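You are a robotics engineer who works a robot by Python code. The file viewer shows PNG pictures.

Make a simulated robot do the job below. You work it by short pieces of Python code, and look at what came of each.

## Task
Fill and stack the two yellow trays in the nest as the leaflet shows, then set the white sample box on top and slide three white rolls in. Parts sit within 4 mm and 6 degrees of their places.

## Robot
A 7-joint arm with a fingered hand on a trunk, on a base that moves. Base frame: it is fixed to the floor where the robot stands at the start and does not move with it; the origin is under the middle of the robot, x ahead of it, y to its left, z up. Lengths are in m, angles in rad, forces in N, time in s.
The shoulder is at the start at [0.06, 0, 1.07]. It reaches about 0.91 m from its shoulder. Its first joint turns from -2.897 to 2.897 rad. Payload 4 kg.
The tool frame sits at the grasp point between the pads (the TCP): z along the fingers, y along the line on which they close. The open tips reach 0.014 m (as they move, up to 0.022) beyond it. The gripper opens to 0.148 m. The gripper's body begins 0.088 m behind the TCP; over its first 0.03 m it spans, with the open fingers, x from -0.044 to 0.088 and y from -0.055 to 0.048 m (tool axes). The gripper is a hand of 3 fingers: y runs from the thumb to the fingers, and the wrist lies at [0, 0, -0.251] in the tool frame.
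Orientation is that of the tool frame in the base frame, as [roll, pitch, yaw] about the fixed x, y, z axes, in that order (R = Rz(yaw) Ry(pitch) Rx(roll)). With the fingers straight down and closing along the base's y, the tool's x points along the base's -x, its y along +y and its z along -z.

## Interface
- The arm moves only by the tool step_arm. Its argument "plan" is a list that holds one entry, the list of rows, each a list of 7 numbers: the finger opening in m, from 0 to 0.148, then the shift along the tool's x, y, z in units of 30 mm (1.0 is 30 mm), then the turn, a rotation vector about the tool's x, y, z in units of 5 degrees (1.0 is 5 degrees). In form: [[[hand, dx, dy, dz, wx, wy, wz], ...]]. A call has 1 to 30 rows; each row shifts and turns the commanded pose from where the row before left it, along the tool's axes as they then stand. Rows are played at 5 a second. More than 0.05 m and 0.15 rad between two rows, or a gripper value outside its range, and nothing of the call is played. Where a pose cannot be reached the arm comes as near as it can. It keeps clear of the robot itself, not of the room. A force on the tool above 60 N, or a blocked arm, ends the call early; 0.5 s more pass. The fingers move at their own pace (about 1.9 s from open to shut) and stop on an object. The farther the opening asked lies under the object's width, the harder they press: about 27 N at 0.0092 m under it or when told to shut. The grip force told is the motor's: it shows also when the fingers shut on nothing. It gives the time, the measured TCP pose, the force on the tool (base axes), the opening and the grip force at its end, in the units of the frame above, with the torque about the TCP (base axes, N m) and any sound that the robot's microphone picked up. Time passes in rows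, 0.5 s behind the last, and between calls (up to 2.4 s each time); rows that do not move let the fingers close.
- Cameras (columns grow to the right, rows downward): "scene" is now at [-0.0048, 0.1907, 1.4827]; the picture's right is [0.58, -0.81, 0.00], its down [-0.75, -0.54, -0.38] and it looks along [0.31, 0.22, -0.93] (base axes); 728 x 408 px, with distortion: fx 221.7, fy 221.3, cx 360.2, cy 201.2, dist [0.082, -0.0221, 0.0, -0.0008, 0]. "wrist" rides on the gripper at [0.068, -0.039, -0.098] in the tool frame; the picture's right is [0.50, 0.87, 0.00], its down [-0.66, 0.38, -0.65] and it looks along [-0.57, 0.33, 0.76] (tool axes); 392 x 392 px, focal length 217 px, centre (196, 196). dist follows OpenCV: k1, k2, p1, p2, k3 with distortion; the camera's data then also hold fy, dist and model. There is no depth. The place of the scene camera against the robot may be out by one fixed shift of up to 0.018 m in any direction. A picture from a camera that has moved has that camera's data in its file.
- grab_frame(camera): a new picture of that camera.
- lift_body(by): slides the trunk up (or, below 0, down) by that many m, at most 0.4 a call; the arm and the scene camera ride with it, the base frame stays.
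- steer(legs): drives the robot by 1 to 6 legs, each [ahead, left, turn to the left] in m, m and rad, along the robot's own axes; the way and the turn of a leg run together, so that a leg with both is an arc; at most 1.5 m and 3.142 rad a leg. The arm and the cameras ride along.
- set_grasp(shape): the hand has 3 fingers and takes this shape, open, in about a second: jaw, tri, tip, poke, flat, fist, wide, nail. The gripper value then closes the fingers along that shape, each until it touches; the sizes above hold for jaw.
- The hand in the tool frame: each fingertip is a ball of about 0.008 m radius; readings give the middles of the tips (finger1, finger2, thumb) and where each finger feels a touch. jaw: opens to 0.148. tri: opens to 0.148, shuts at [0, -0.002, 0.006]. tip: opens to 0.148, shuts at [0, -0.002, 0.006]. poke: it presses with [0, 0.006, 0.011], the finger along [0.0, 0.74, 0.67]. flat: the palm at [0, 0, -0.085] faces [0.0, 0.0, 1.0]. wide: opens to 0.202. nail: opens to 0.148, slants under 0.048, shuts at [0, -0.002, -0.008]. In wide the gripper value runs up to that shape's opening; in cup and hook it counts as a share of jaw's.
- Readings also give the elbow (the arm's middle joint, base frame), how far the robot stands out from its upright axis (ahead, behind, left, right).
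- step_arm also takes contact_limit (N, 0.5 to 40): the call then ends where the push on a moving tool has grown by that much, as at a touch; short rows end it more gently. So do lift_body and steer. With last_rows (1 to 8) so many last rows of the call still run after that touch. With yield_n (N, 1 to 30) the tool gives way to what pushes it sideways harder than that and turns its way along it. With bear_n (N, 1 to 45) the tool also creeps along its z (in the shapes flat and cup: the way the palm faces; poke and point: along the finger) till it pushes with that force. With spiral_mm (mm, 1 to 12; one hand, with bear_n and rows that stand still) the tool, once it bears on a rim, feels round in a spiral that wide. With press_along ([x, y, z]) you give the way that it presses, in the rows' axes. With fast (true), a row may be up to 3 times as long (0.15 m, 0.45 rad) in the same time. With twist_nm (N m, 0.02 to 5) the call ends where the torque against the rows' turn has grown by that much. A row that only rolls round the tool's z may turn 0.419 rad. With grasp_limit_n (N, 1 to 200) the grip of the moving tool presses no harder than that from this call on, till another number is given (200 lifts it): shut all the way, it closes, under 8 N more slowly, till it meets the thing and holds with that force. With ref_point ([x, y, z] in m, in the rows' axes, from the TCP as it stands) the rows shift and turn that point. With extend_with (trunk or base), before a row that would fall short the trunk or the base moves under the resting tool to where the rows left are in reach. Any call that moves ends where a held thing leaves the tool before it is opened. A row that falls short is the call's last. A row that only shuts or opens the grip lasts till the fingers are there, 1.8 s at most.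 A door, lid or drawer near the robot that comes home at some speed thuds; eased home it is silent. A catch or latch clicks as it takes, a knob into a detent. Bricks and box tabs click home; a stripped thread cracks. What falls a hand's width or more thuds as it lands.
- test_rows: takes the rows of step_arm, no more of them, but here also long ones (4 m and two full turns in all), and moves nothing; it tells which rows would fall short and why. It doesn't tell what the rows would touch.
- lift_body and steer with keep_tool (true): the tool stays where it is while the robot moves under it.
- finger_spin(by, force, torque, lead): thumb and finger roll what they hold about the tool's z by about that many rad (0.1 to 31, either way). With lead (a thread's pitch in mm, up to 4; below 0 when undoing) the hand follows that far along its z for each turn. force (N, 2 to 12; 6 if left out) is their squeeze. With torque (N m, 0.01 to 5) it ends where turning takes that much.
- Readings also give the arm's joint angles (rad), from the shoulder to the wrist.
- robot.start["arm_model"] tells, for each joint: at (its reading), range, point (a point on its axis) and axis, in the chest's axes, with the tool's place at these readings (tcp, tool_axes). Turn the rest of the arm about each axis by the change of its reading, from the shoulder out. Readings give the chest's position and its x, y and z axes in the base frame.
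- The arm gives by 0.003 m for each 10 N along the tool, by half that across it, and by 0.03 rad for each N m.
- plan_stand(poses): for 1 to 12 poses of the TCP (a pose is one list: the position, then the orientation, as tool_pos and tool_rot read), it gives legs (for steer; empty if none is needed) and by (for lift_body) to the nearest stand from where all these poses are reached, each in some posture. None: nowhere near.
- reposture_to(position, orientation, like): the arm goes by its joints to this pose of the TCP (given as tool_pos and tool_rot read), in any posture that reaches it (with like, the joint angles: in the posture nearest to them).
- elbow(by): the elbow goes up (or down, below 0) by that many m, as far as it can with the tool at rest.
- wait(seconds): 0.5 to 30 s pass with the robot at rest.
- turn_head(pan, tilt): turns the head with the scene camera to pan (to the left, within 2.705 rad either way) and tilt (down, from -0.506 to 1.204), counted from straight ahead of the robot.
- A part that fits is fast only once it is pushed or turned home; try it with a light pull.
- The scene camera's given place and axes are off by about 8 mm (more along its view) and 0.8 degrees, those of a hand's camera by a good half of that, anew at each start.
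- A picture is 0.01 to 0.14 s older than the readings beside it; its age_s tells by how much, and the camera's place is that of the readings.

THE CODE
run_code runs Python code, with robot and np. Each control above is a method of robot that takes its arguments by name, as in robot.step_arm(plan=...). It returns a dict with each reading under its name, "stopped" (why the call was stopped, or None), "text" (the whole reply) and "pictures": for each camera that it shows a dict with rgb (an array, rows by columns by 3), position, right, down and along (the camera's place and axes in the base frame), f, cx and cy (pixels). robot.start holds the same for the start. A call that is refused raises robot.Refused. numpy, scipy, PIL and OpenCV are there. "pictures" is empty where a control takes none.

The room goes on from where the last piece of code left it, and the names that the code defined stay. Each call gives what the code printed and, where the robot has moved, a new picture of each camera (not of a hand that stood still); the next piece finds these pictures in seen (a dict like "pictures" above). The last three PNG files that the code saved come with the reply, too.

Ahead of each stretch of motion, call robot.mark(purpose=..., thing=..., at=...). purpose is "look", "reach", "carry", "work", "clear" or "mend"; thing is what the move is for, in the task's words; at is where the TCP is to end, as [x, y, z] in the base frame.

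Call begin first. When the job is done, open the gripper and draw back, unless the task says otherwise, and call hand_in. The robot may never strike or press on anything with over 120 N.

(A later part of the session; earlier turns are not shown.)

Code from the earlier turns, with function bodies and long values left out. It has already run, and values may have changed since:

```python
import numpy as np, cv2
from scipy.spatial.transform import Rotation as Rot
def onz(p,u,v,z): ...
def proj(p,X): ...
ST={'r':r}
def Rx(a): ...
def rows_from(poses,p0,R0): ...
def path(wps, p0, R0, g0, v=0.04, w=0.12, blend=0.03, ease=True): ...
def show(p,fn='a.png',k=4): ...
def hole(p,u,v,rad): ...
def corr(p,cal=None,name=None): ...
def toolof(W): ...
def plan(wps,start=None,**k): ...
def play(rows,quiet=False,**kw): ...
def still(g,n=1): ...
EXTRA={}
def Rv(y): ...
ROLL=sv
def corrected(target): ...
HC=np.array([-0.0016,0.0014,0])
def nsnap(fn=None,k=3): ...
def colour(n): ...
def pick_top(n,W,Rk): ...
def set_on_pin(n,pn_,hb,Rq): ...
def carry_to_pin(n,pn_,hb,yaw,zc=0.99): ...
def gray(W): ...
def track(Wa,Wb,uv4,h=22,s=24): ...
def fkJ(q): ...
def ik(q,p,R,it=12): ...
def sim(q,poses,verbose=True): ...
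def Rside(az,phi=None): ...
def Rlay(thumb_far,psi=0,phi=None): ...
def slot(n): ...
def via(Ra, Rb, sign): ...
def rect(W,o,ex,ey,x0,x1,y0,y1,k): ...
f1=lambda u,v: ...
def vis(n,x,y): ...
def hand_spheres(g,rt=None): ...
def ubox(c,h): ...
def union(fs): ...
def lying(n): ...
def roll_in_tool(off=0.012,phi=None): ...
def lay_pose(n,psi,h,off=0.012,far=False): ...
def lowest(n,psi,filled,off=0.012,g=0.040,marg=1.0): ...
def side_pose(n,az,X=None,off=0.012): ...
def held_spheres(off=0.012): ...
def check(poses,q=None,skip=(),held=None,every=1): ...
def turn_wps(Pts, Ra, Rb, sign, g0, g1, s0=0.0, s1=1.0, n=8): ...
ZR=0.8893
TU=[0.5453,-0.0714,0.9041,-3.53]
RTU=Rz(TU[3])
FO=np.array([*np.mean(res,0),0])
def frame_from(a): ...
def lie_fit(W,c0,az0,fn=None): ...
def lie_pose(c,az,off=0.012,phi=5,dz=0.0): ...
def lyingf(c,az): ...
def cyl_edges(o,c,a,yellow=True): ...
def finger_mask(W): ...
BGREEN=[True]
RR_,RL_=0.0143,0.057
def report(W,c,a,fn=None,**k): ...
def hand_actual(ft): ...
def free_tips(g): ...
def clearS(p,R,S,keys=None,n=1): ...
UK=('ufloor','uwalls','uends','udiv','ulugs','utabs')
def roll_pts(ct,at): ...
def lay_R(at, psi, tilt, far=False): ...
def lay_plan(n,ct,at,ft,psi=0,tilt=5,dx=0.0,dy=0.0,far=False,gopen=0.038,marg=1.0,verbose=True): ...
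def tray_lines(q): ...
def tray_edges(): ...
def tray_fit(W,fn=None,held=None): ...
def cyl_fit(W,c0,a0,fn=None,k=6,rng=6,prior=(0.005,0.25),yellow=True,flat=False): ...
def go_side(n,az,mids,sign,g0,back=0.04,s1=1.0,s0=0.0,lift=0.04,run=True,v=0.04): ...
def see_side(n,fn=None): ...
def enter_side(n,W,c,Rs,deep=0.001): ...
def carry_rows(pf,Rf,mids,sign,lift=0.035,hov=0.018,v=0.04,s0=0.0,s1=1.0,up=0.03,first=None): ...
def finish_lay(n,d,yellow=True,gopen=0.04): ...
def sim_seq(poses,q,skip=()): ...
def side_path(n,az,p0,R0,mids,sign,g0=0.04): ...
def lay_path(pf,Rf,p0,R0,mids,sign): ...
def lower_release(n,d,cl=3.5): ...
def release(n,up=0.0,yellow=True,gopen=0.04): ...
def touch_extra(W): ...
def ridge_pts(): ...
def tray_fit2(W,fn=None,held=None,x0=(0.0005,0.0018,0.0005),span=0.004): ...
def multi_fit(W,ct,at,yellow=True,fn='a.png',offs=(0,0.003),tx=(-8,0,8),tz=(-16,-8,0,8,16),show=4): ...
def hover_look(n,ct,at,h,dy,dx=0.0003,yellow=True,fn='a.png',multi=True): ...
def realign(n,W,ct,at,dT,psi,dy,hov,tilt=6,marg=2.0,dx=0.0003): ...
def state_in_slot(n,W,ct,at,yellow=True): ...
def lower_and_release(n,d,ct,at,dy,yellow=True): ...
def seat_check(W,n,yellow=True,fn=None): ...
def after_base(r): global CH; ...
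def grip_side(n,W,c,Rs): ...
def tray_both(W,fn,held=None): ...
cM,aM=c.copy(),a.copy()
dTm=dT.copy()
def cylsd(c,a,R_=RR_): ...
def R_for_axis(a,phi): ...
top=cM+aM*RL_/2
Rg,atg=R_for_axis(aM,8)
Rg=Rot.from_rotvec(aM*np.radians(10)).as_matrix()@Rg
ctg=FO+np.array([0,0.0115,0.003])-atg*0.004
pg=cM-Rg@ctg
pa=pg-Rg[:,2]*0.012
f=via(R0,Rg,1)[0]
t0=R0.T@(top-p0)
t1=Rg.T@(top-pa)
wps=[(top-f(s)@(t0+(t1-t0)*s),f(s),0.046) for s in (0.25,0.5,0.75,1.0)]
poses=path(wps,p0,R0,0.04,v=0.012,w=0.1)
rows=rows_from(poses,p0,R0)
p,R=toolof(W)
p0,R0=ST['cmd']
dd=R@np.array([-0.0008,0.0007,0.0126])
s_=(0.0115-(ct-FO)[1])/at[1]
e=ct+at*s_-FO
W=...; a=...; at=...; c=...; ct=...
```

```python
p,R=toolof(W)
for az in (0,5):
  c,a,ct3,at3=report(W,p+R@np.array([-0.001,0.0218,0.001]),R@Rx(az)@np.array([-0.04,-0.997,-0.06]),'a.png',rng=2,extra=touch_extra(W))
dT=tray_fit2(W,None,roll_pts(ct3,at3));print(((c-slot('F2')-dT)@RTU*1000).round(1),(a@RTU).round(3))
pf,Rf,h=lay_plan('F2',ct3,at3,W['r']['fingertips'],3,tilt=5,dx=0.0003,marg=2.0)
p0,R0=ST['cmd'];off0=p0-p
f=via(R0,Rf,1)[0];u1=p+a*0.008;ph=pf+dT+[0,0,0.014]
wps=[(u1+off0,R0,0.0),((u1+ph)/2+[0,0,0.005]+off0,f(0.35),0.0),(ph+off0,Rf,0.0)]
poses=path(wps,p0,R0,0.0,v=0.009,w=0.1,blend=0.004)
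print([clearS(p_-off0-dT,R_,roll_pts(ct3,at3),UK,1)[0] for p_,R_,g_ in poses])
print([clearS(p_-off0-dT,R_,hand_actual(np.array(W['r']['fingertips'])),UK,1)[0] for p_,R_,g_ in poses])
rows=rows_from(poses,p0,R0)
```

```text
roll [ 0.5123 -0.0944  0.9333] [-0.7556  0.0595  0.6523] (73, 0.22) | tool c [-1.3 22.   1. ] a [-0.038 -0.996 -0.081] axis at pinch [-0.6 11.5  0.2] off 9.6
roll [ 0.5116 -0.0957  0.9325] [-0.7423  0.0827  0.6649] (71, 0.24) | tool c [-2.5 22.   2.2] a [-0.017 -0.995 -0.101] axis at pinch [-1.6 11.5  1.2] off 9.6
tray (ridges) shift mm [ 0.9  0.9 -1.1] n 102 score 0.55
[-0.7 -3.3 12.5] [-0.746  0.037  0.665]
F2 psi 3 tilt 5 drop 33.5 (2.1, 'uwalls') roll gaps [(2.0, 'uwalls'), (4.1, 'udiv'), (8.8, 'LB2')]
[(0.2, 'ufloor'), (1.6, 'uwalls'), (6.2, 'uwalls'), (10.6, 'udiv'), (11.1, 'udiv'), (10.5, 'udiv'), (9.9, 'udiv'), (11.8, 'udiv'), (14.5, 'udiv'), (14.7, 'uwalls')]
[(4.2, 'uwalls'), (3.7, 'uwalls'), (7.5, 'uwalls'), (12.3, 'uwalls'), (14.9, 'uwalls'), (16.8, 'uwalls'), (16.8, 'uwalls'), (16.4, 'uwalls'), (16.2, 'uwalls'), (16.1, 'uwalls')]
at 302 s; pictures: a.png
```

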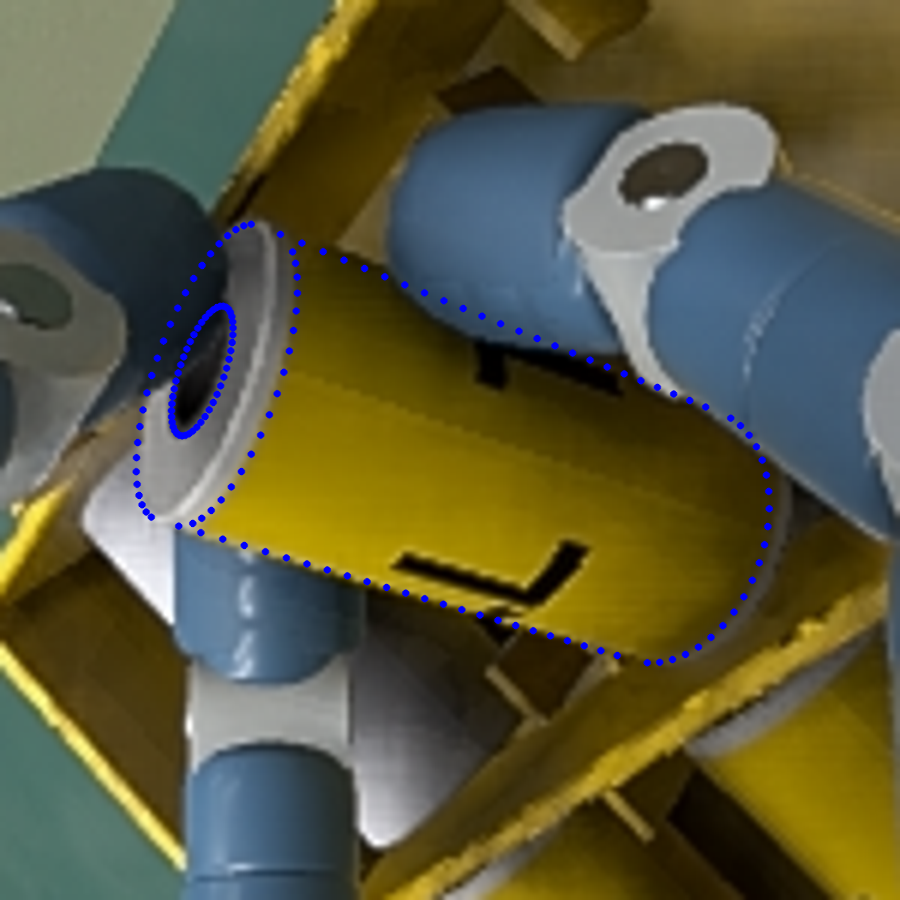

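```python
u1=p+a*0.005+[0,0,0.005]
wps=[(u1+off0,R0,0.0),((u1+ph)/2+[0,0,0.004]+off0,f(0.35),0.0),(ph+off0,Rf,0.0)]
rows=rows_from(path(wps,p0,R0,0.0,v=0.009,w=0.1,blend=0.004),p0,R0)
robot.mark(purpose='mend',thing='yellow roll back into the upper tray, front row',at=[float(x) for x in pf])
r=play(rows)
W,ct2,at2,dT,d=hover_look('F2',ct3,at3,h,0.0)
```

```text
t 303.4 stop stopped in row 4: the held thing left the tool; the commanded pose is now the measured one | pos [ 0.4939 -0.0903  0.9586] err mm [  2.   -2.9 -10. ] mrad [-122.  570.   30.] rd [-1.4 -1.2  0.4] F [-0.5, 0.1, -0.5] T [0.01, -0.03, 0.04] w 0.0068 gf 0.0 q [-0.55, 0.6, -0.836, 1.847, 0.201, 1.405, -0.335]
  > fingertips: [[0.0122, 0.0072, 0.0058], [-0.0121, 0.0069, 0.0064], [0.0003, -0.009, 0.0062]]
  > stopped in row 4: the held thing left the tool; the commanded pose is now the measured one
(24, 0.21) [-4.8 21.7  1.8] [-0.008 -0.957  0.291]
(20, 0.16) [ 4.5 17.  -0.9] [-0.06  -0.953 -0.298]
roll [ 0.511  -0.0961  0.9473] [-0.9689  0.0495  0.2426] (27, 0.31) | tool c [-3.9 20.9  1.1] a [-0.011 -0.954  0.299] axis at pinch [-3.  11.5  3.7] off 8.9
tray (ridges) shift mm [ 2.6  0.6 -0.4] n 91 score 0.66
move mm [3.5 3.3 6.9] axis in tray [-0.97  -0.01   0.243] tips [[0.0122, 0.0072, 0.0058], [-0.0121, 0.0069, 0.0064], [0.0003, -0.009, 0.0062]]
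at 303 s; pictures: scene, wrist, a.png, b.png
```

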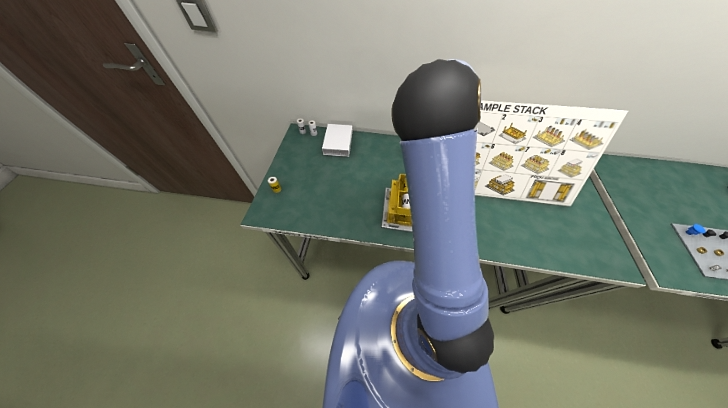

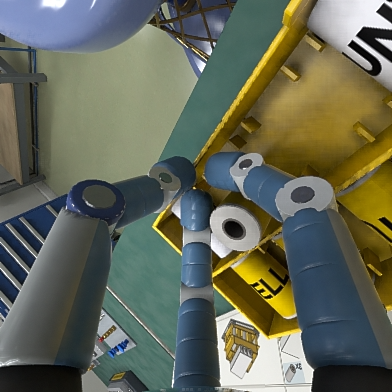

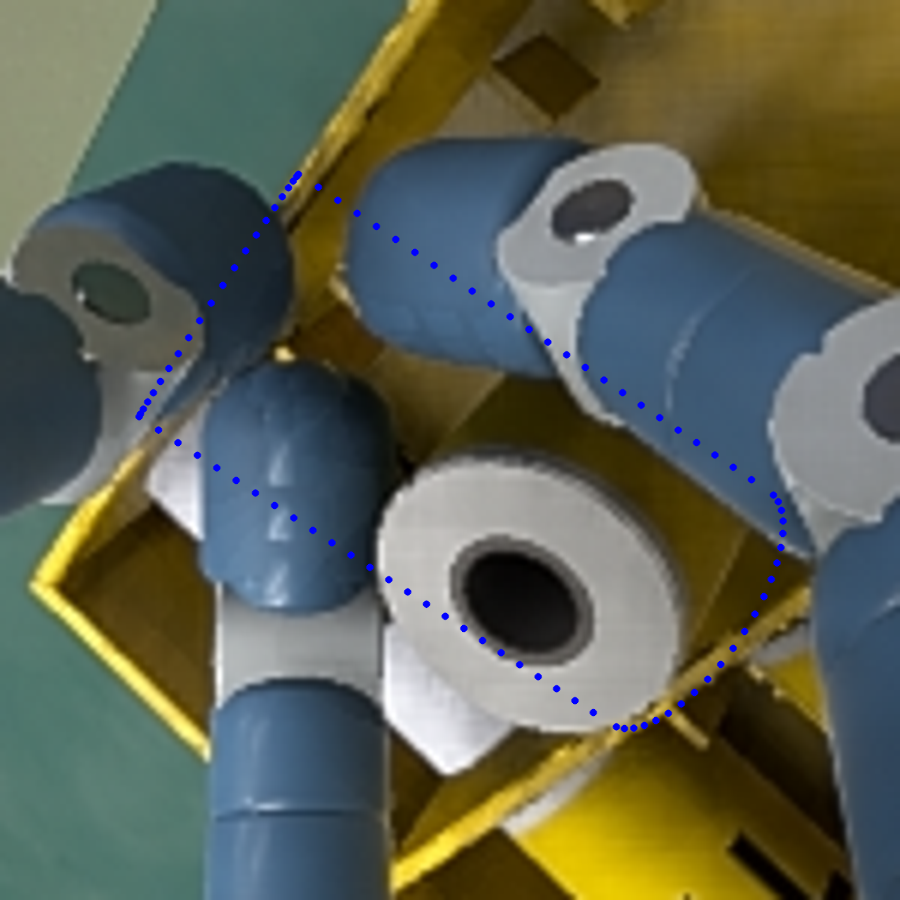

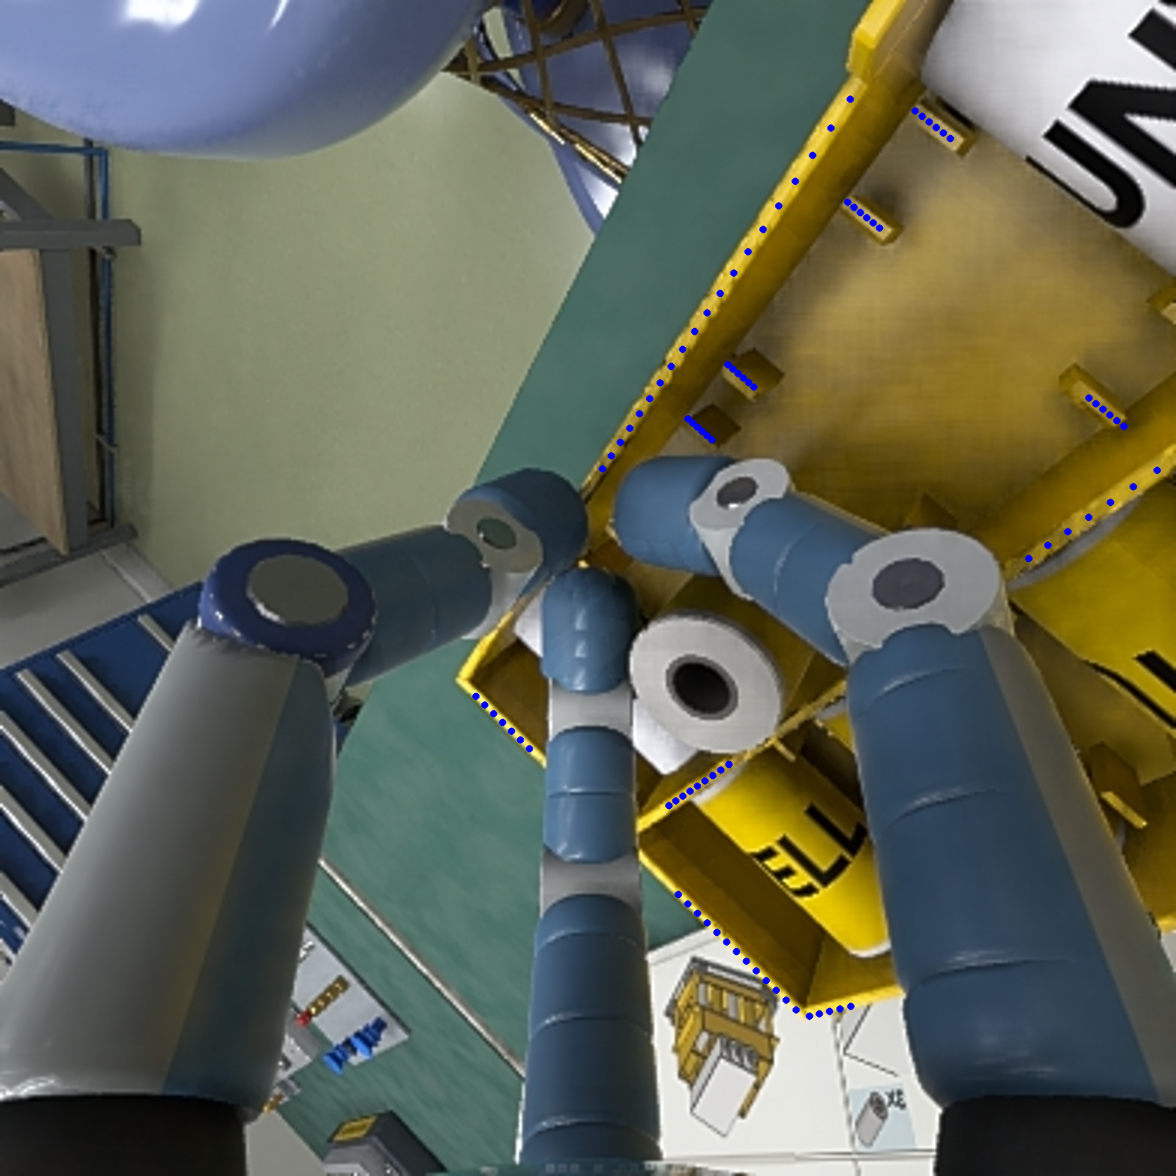

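```python
W=nsnap();q=corr(W);p,R=toolof(W);res=[];BGREEN[0]=False
dT=np.array([0.0012,0.0012,0.0])
for zt in (0.0427,):
    top=onz(q,234,228,slot('F2')[2]+zt)
    for ax in ((0,0,1.),(-0.1,0,1),(0.1,0,1),(0,0.1,1),(0,-0.1,1)):
        a0=RTU@np.array(ax);a0/=np.linalg.norm(a0)
        c,a,qq=cyl_fit(W,top-a0*RL_/2,a0,None,rng=5,prior=(0.01,0.3));res.append((qq[0]-60*qq[1],qq,c,a))
res.sort(key=lambda x:-x[0])
for x in res[:5]: print(x[1],((x[2]-slot('F2')-dT)@RTU*1000).round(1),(x[3]@RTU).round(3))
c,a,qq=cyl_fit(W,res[0][2],res[0][3],'a.png',rng=3,prior=(0.02,0.6))
print('top',((c+a*RL_/2-slot('F2')-dT)@RTU*1000).round(1),'bottom',((c-a*RL_/2-slot('F2')-dT)@RTU*1000).round(1))
print('tips',(((np.array(W['r']['fingertips'])+FO)@R.T+p-slot('F2')-dT)@RTU*1000).round(1))
EXTRA['M']=cylsd(c-dT,a);print(clearS(p-dT,R,hand_actual(np.array(W['r']['fingertips'])),UK+('M',),3));del EXTRA['M']
```

```text
(87, 0.14) [11.6  4.9 16.7] [-0.024 -0.031  0.999]
(87, 0.15) [11.6  4.9 16.7] [-0.024 -0.033  0.999]
(87, 0.19) [11.4  4.6 16.4] [-0.017 -0.026  1.   ]
(88, 0.23) [11.2  0.4 13.2] [-0.003  0.026  1.   ]
(88, 0.24) [11.2  0.6 13.3] [-0.003  0.022  1.   ]
top [10.9  4.  45.2] bottom [ 12.3   5.8 -11.8]
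tips [[-15.3  10.9  27.2]
 [-15.3 -13.3  29.5]
 [-29.1  -0.4  36.6]]
[(-0.0, 'M'), (7.5, 'uwalls'), (16.7, 'ulugs')]
at 303 s; pictures: a.png
```

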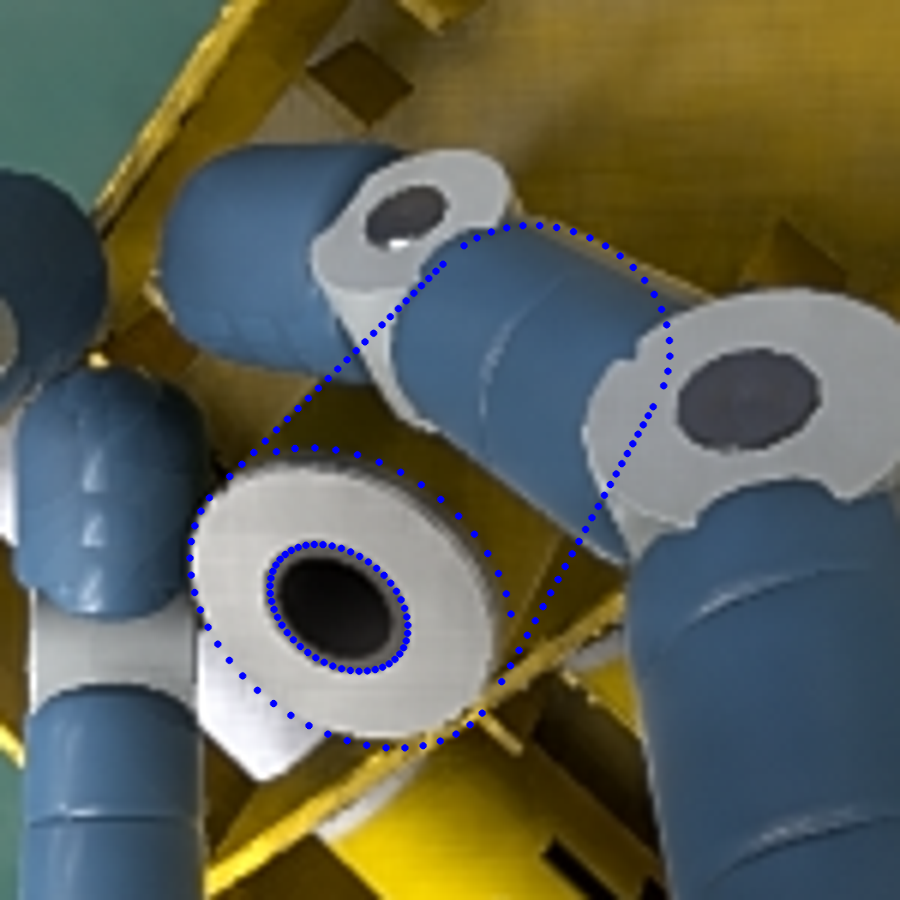

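```python
cM=slot('F2')+dT+RTU@[0.0112,0.0005,0.0138];aM=np.array([0,0,1.]);topM=cM+[0,0,RL_/2]
Rk=Rv(-93.5);e=topM-Rk@HC
p0,R0=ST['cmd'];f=via(R0,Rk,1)[0]
wps=[(p0+RTU@[-0.008,0,0.012],f(0.1),0.014),(p0+RTU@[0.0,0,0.036],f(0.55),0.034),(e+[0,0,0.028],Rk,0.046)]
poses=path(wps,p0,R0,0.007,v=0.014,w=0.1,blend=0.008)
EXTRA['M']=cylsd(cM-dT,aM)
print([clearS(p_-dT,R_,np.array(hand_spheres(g_))+[*FO,0],UK+('M',),1)[0] for p_,R_,g_ in poses]);del EXTRA['M']
rows=rows_from(poses,p0,R0);print(robot.test_rows(plan=[rows])['text'].split('\n')[0])
```

```text
[(4.7, 'M'), (9.5, 'M'), (10.6, 'M'), (14.5, 'M'), (15.8, 'M'), (16.2, 'M'), (18.5, 'M'), (19.6, 'M')]
every row is in reach
at 303 s; pictures: scene, wrist
```

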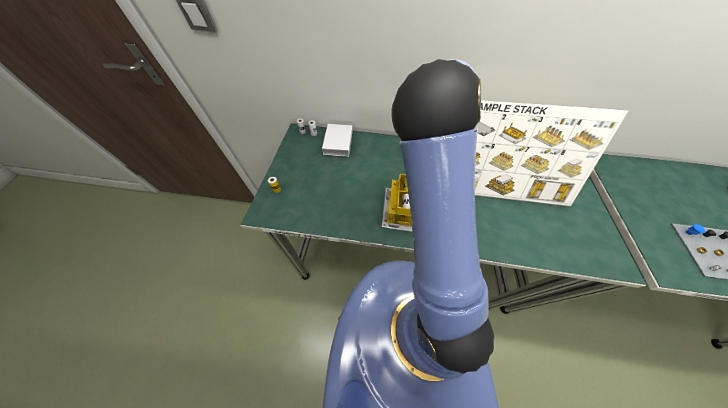

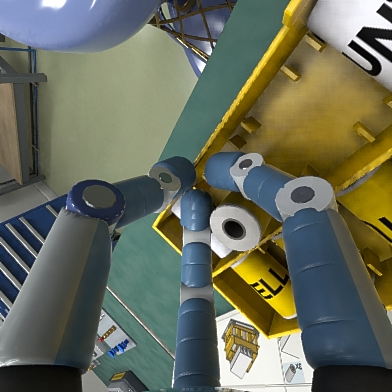

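```python
robot.mark(purpose='mend',thing='yellow roll standing in the upper tray',at=[float(x) for x in e-[0,0,0.005]])
r=play(rows)
W=nsnap();dT=tray_fit2(W,None,None);q=corr(W)
zt=TU[2]+dT[2]+0.0027+0.057
uv=proj(q,topM)[0];dep=(topM-q['position'])@q['along']
u2=hole(W,*uv,0.0085*q['f']/dep);X=onz(q,*u2,zt);print(X,topM,((X-slot('F2')-dT)@RTU*1000).round(1))
c,a,qq=cyl_fit(W,X-[0,0,RL_/2],[0,0,1.],'a.png',rng=3,prior=(0.001,0.01));print(c+a*RL_/2,a,qq)
```

```text
t 306.0 stop None | pos [ 0.5222 -0.0892  0.9925] err mm [-0.5  1.5  1.1] mrad [1. 9. 4.] rd [-0.2 -3.  -1.7] F [-0.2, 0.6, 1.0] T [0.03, 0.0, 0.0] w 0.0455 gf 0.0 q [-0.707, 0.141, -0.935, 2.119, 0.136, 0.951, -0.251]
  > fingertips: [[0.0276, 0.016, 0.0059], [-0.0265, 0.0144, 0.0061], [-0.0002, -0.0315, 0.0058]]
tray (ridges) shift mm [1.4 2.2 0.8] n 194 score 0.5
[ 0.5229 -0.0907  0.9646] [ 0.524  -0.0924  0.9634] [ 9.8  1.1 42.7]
[ 0.5228 -0.0906  0.9647] [0.0003 0.0085 1.    ] (151, 0.12)
at 306 s; pictures: scene, wrist, a.png
```

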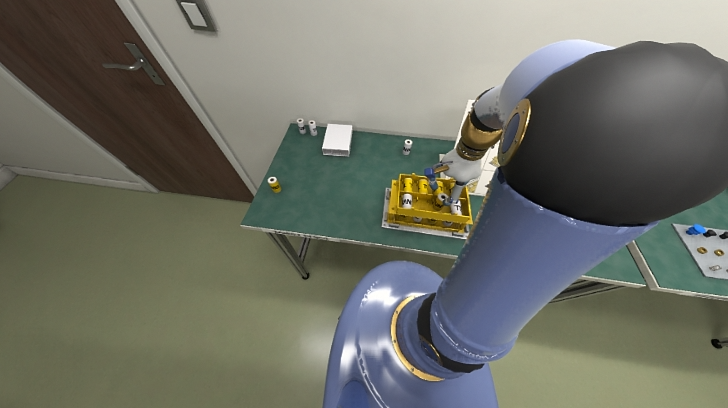

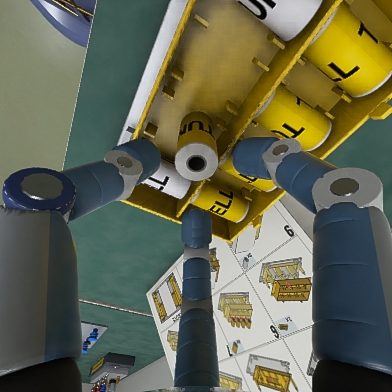

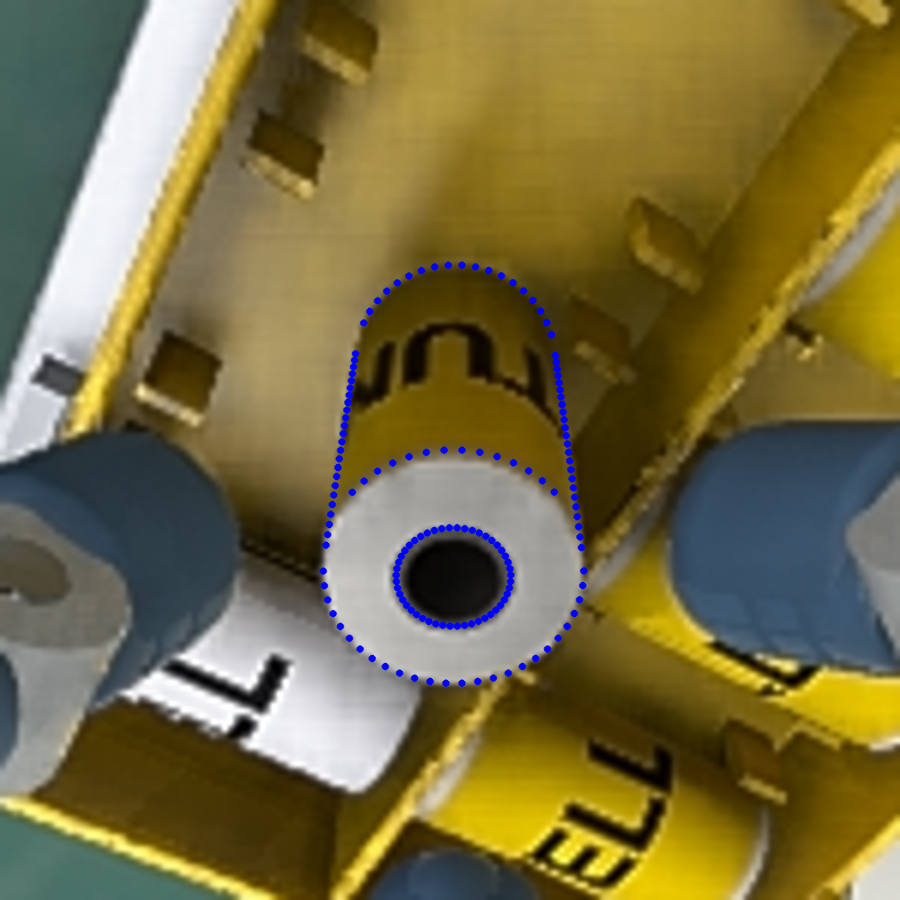

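```python
t=corrected(X+[0,0,-0.005]-Rk@HC)
rows=plan([(t+[0,0,0.018],Rk,0.046),(t,Rk,0.044)],v=0.014,blend=0.008)
r=play(rows+still(0.044,1)+still(0.0,2),grasp_limit_n=12)
W=nsnap('a.png');p,R=toolof(W)
c,a,ct,at=report(W,X-[0,0,RL_/2],[0,0,1.],None,rng=3,prior=(0.0015,0.03))
q0=np.array(ST['r']['joint angles'])
for spot in ((0.55,0.28),(0.55,0.33),(0.6,0.3)):
    ROLL['ym']=np.array(spot);pT=np.array([*spot,ZR-0.005])
    ps=path([(p+[0,0,0.05],Rk,0.028),(pT+[0,0,0.12],Rk,0.028),(pT,Rk,0.028),(pT+[0,0,0.04],Rk,0.044)],p,Rk,0.028,v=0.05)
    q,i1=sim_seq(ps,q0,skip=('ym','table'))
    for az in (-30,-15):
        poses,pg,Rs=side_path('ym',az,pT+[0,0,0.04],Rk,[pT+[-0.03,0.01,0.05]],-1)
        q2,info=sim_seq(poses,q,skip=('ym','table'));print(spot,az,q2.round(1),info)
```

```text
t 308.6 stop None | pos [ 0.5214 -0.0898  0.959 ] err mm [-0.7  0.7  0.4] mrad [-1.  8.  2.] rd [-0.8 -1.6 -1.8] F [0.1, -0.6, 0.0] T [-0.01, 0.0, 0.0] w 0.0248 gf 12.3 q [-0.653, 0.218, -0.901, 2.169, 0.223, 0.855, -0.333]
  > mean force: [0.07, -0.04, 0.08]
  > fingertips: [[0.017, 0.0091, 0.0063], [-0.0176, 0.0097, 0.0051], [-0.0002, -0.0186, 0.0051]]
  > touch: [[0.0129, 0.0084, 0.0062], [-0.0125, 0.0085, 0.0051], [0.0004, -0.0126, 0.0051]]
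roll [ 0.5229 -0.0911  0.9368] [-0.0022  0.0114  0.9999] (112, 0.13) | tool c [-1.2  1.8 22.2] a [ 0.01  -0.011 -1.   ] axis at pinch [  -9.7   11.5 1016.2] off -994.1
(0.55, 0.28) -30 [-1.6  1.2 -0.5  1.7 -1.   1.1 -0.5] {'err': np.float64(0.0), 'marg': 0.7, 'j': 4, 'arm': (0.068, 'table'), 'hand': (102.7, 'y5'), 'wd': np.float64(0.48), 'q6': 0.78}
(0.55, 0.28) -15 [-1.8  1.2 -0.7  2.  -1.2  0.8 -0.3] {'err': np.float64(0.0), 'marg': 0.49, 'j': 4, 'arm': (0.084, 'table'), 'hand': (118.8, 'y5'), 'wd': np.float64(0.41), 'q6': 0.58}
(0.55, 0.33) -30 [-1.6  1.2 -0.5  1.5 -0.9  1.2 -0.6] {'err': np.float64(0.0), 'marg': 0.69, 'j': 6, 'arm': (0.07, 'table'), 'hand': (63.6, 'y5'), 'wd': np.float64(0.52), 'q6': 0.88}
(0.55, 0.33) -15 [-1.8  1.2 -0.6  1.8 -1.1  0.9 -0.4] {'err': np.float64(0.0), 'marg': 0.67, 'j': 4, 'arm': (0.087, 'table'), 'hand': (76.2, 'y5'), 'wd': np.float64(0.46), 'q6': 0.68}
(0.6, 0.3) -30 [-1.6  1.2 -0.6  1.6 -0.9  1.1 -0.7] {'err': np.float64(0.0), 'marg': 0.81, 'j': 2, 'arm': (0.036, 'table'), 'hand': (60.6, 'y5'), 'wd': np.float64(0.52), 'q6': 0.81}
(0.6, 0.3) -15 [-1.8  1.3 -0.8  1.8 -1.1  0.7 -0.4] {'err': np.float64(0.0), 'marg': 0.63, 'j': 4, 'arm': (0.048, 'table'), 'hand': (78.3, 'y5'), 'wd': np.float64(0.45), 'q6': 0.54}
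at 309 s; pictures: scene, wrist, a.png
```

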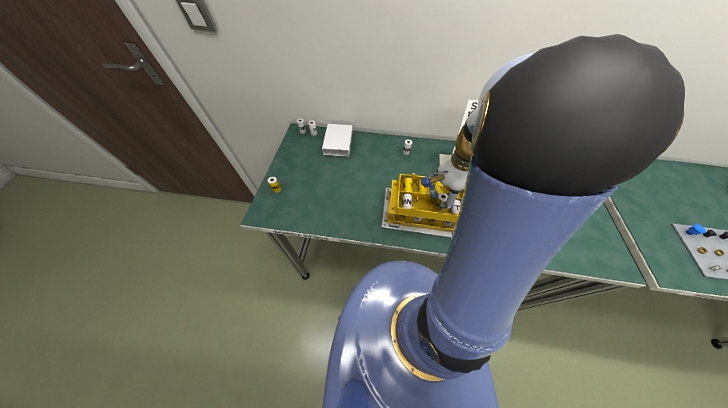

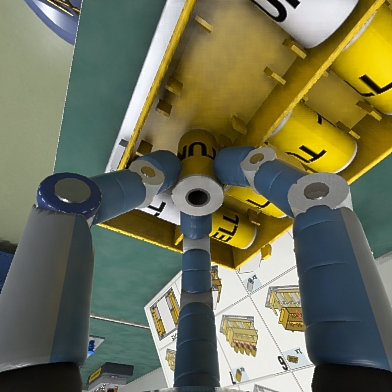

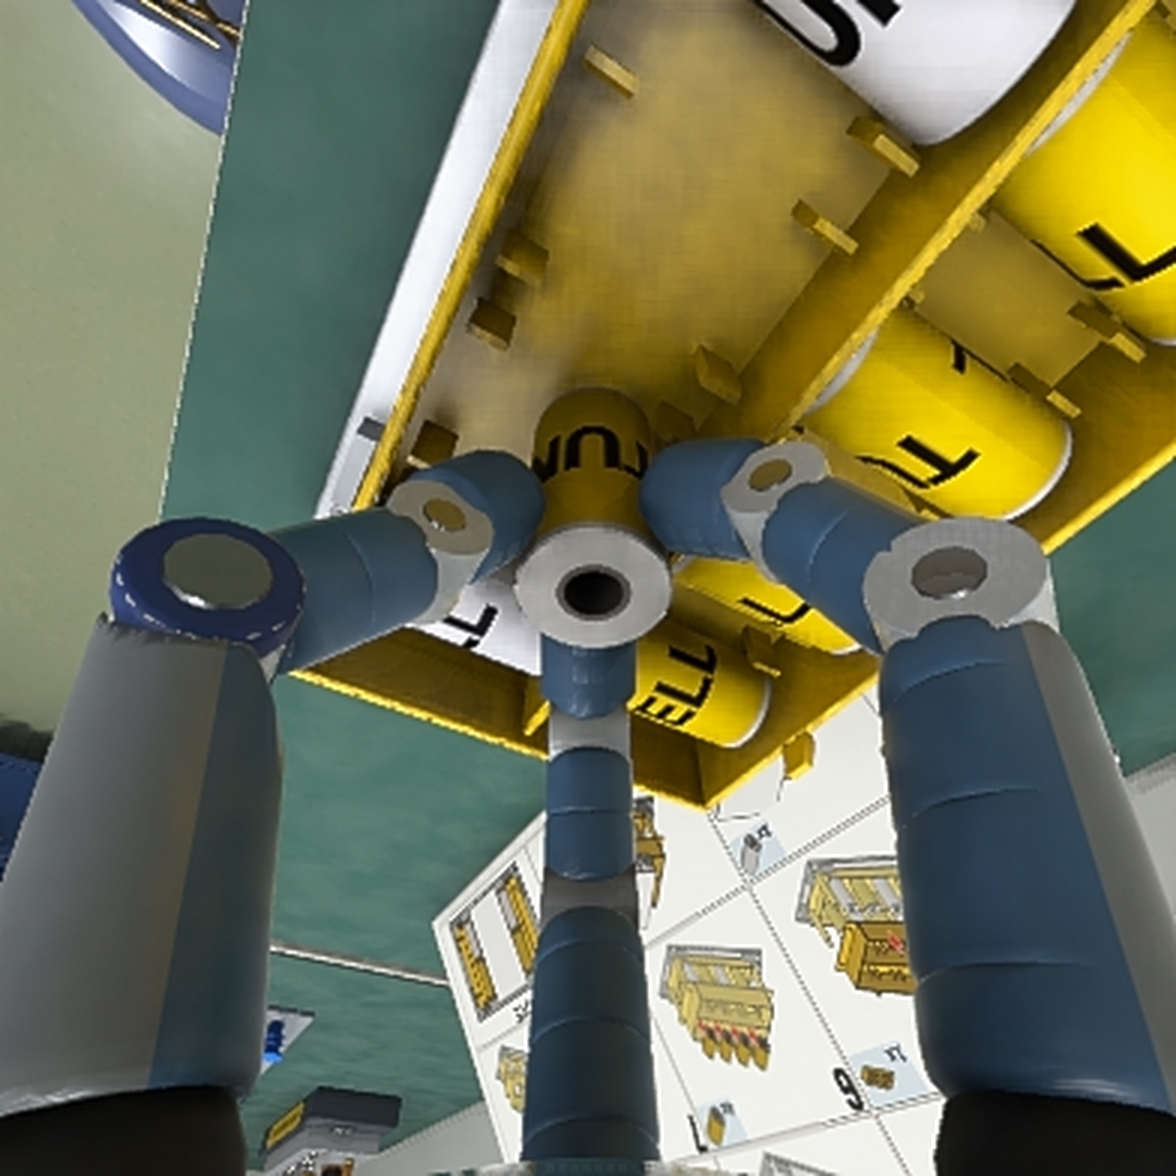

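```python
spot=np.array([0.57,0.27]);ROLL.pop('ym',None)
p0,R0=ST['cmd'];pT=np.array([*spot,0.894])
robot.mark(purpose='mend',thing='yellow roll to the table, to grip it from the side',at=[0.57,0.27,0.883])
rows=plan([(p0+[0,0,0.065],Rk,0.0),((0.555,0.13,1.02),Rk,0.0),(pT+[0,0,0.05],Rk,0.0),(pT,Rk,0.0)],v=0.04,blend=0.02)
r=play(rows)
r=play(plan([(pT-[0,0,0.017],Rk,0.0)],v=0.003,ease=False),contact_limit=2.5)
W=nsnap();p,R=toolof(W);BGREEN[0]=True
c,a,ct,at=report(W,p+R@ct,R@at,'a.png',rng=3,prior=(0.002,0.05))
if r['stopped'] and a[2]>0.997:
    r=play(still(0.044,2));ROLL['ym']=c[:2].copy()
    W=nsnap();c,a,qq=cyl_fit(W,c,[0,0,1.],'a.png',rng=3,prior=(0.002,0.01));print(c,a,qq);ROLL['ym']=c[:2].copy()
```

```text
t 311.9 stop None | pos [0.569  0.27   0.8938] err mm [-1.  -0.  -0.2] mrad [-1.  6.  5.] rd [-1.5 -1.9 -0.8] F [0.1, -0.4, -1.1] T [-0.03, -0.04, 0.01] w 0.0248 gf 11.9 q [-1.052, 0.672, -0.543, 1.677, 0.421, 0.916, 0.396]
  > fingertips: [[0.017, 0.0091, 0.0063], [-0.0176, 0.0097, 0.0051], [-0.0002, -0.0186, 0.0051]]
  > touch: [[0.0126, 0.0075, 0.0058], [-0.0136, 0.0078, 0.0051], [0.0004, -0.0128, 0.0055]]
t 313.6 stop stopped in row 6: the force on the tool changed by as much as was asked; the commanded pose now lies on the row's line, as far along as the tool got | pos [0.5688 0.2709 0.8826] err mm [-1.2  0.9  5.6] mrad [-1.  4.  3.] rd [-2.3 -2.2 -1.6] F [-0.2, -0.4, 1.7] T [-0.04, -0.02, -0.01] w 0.0245 gf 12.4 q [-1.047, 0.689, -0.531, 1.686, 0.431, 0.89, 0.391]
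  > fingertips: [[0.0175, 0.0099, 0.0054], [-0.0177, 0.0102, 0.0063], [-0.0002, -0.0186, 0.0051]]
  > touch: [[0.0117, 0.0075, 0.006], [-0.0131, 0.0078, 0.0064], [0.0007, -0.0129, 0.0049]]
  > stopped in row 6: the force on the tool changed by as much as was asked; the commanded pose now lies on the row's line, as far along as the tool got
roll [0.5704 0.2701 0.8617] [0.0045 0.0081 1.    ] (111, 0.13) | tool c [-0.7  1.8 21. ] a [ 0.007  0.    -1.   ] axis at pinch [   544.7     11.5 -78205.6] off 78228.5
t 315.1 stop None | pos [0.57   0.2703 0.8827] err mm [ 1.3 -0.5  0. ] mrad [ 2.  2. -0.] rd [-1.6 -2.  -0.8] F [0.1, 0.0, 0.0] T [0.0, 0.02, -0.04] w 0.0441 gf 0.1 q [-1.045, 0.693, -0.531, 1.682, 0.431, 0.89, 0.391]
  > mean force: [-0.09, 0.01, 0.49]
  > fingertips: [[0.0259, 0.0151, 0.006], [-0.0259, 0.0155, 0.0064], [0.0003, -0.0301, 0.0059]]
[0.5705 0.2696 0.8619] [-0.0066  0.0069  1.    ] (156, 0.13)
at 315 s; pictures: scene, wrist, a.png
```

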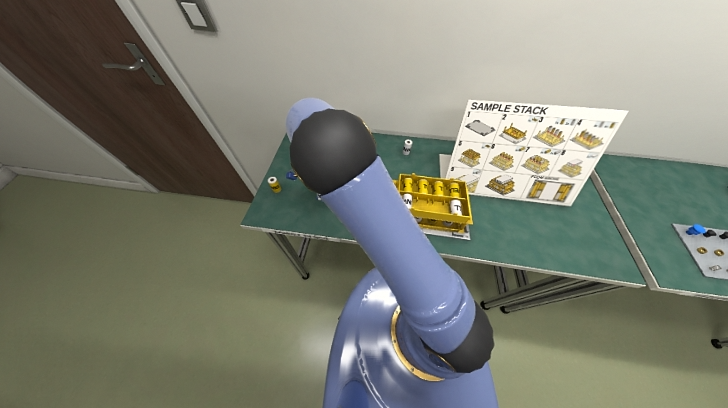

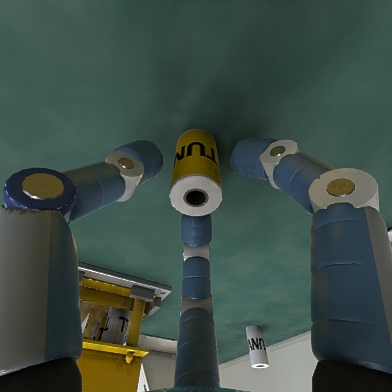

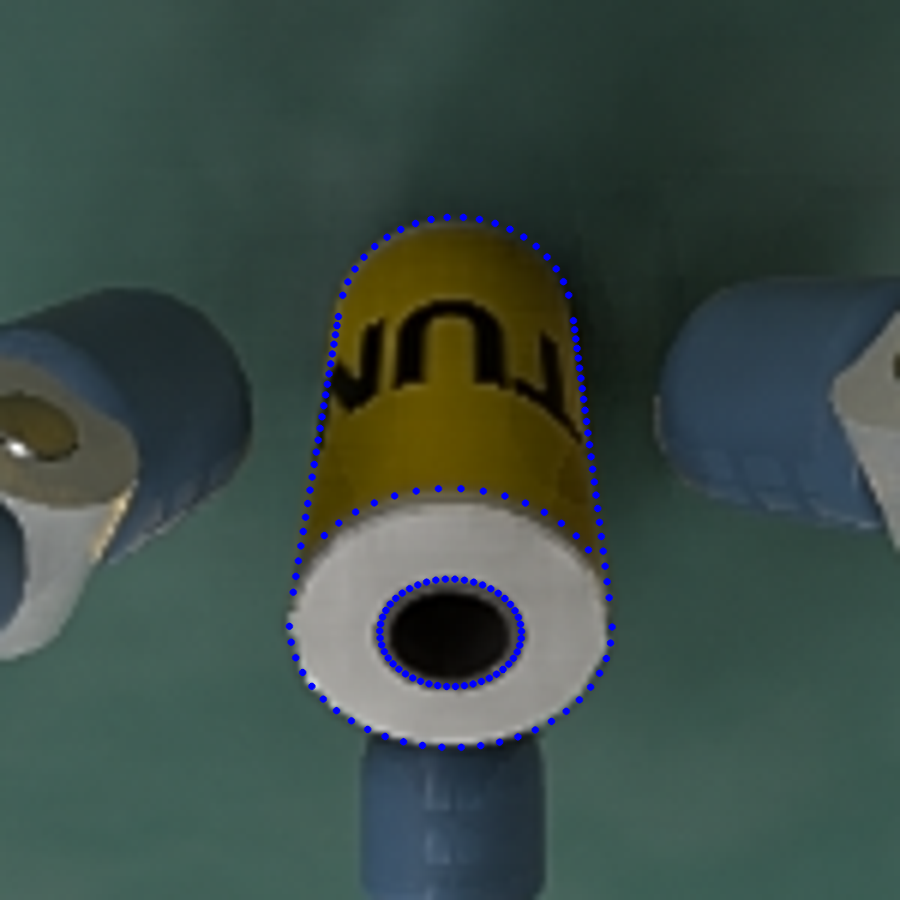

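```python
p0,R0=ST['cmd']
rows,pg,Rs=go_side('ym',-25,[p0+[-0.03,0.012,0.055]],-1,0.044,lift=0.035)
```

```text
hand mm [(6.1, 'ym'), (21.8, 'ym'), (25.4, 'ym'), (28.8, 'ym'), (31.7, 'ym'), (34.4, 'ym'), (36.9, 'ym'), (35.6, 'ym'), (34.1, 'ym'), (33.9, 'ym'), (34.9, 'ym'), (36.9, 'ym'), (31.6, 'ym'), (21.8, 'table'), (12.1, 'ym'), (6.5, 'ym')] min (6.1, 'ym', 0) | arm (0.058, 'table') ik 0.0 q [-1.69  1.17 -0.62  1.82 -1.05  0.98 -0.46] margin 0.64
26 every row is in reach
at 315 s; pictures: scene, wrist
```

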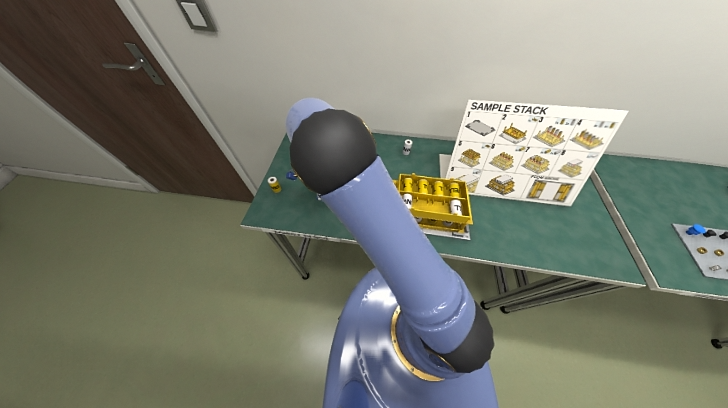

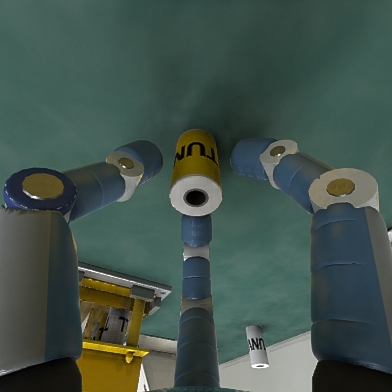

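```python
robot.mark(purpose='mend',thing='yellow roll, new grip from the side',at=[float(x) for x in pg])
r=play(rows)
W,c=see_side('ym','a.png');WB3=W
show(W,'b.png',3)
```

```text
t 320.8 stop None | pos [0.5313 0.286  0.8862] err mm [ 0.2 -0.8 -0.8] mrad [-1. -0. -4.] rd [-0.2 -2.8 -0.8] F [-0.3, 0.0, -0.3] T [-0.04, -0.03, -0.01] w 0.0527 gf 0.1 q [-1.775, 1.148, -0.613, 1.819, -0.965, 1.035, -0.503]
  > fingertips: [[0.0305, 0.0181, 0.0067], [-0.0294, 0.0166, 0.0059], [-0.0007, -0.0352, 0.0062]]
ym seen - map mm [-1.9  0.6 -3.5] (140, 0.13)
at 321 s; pictures: scene, wrist, a.png, b.png
```

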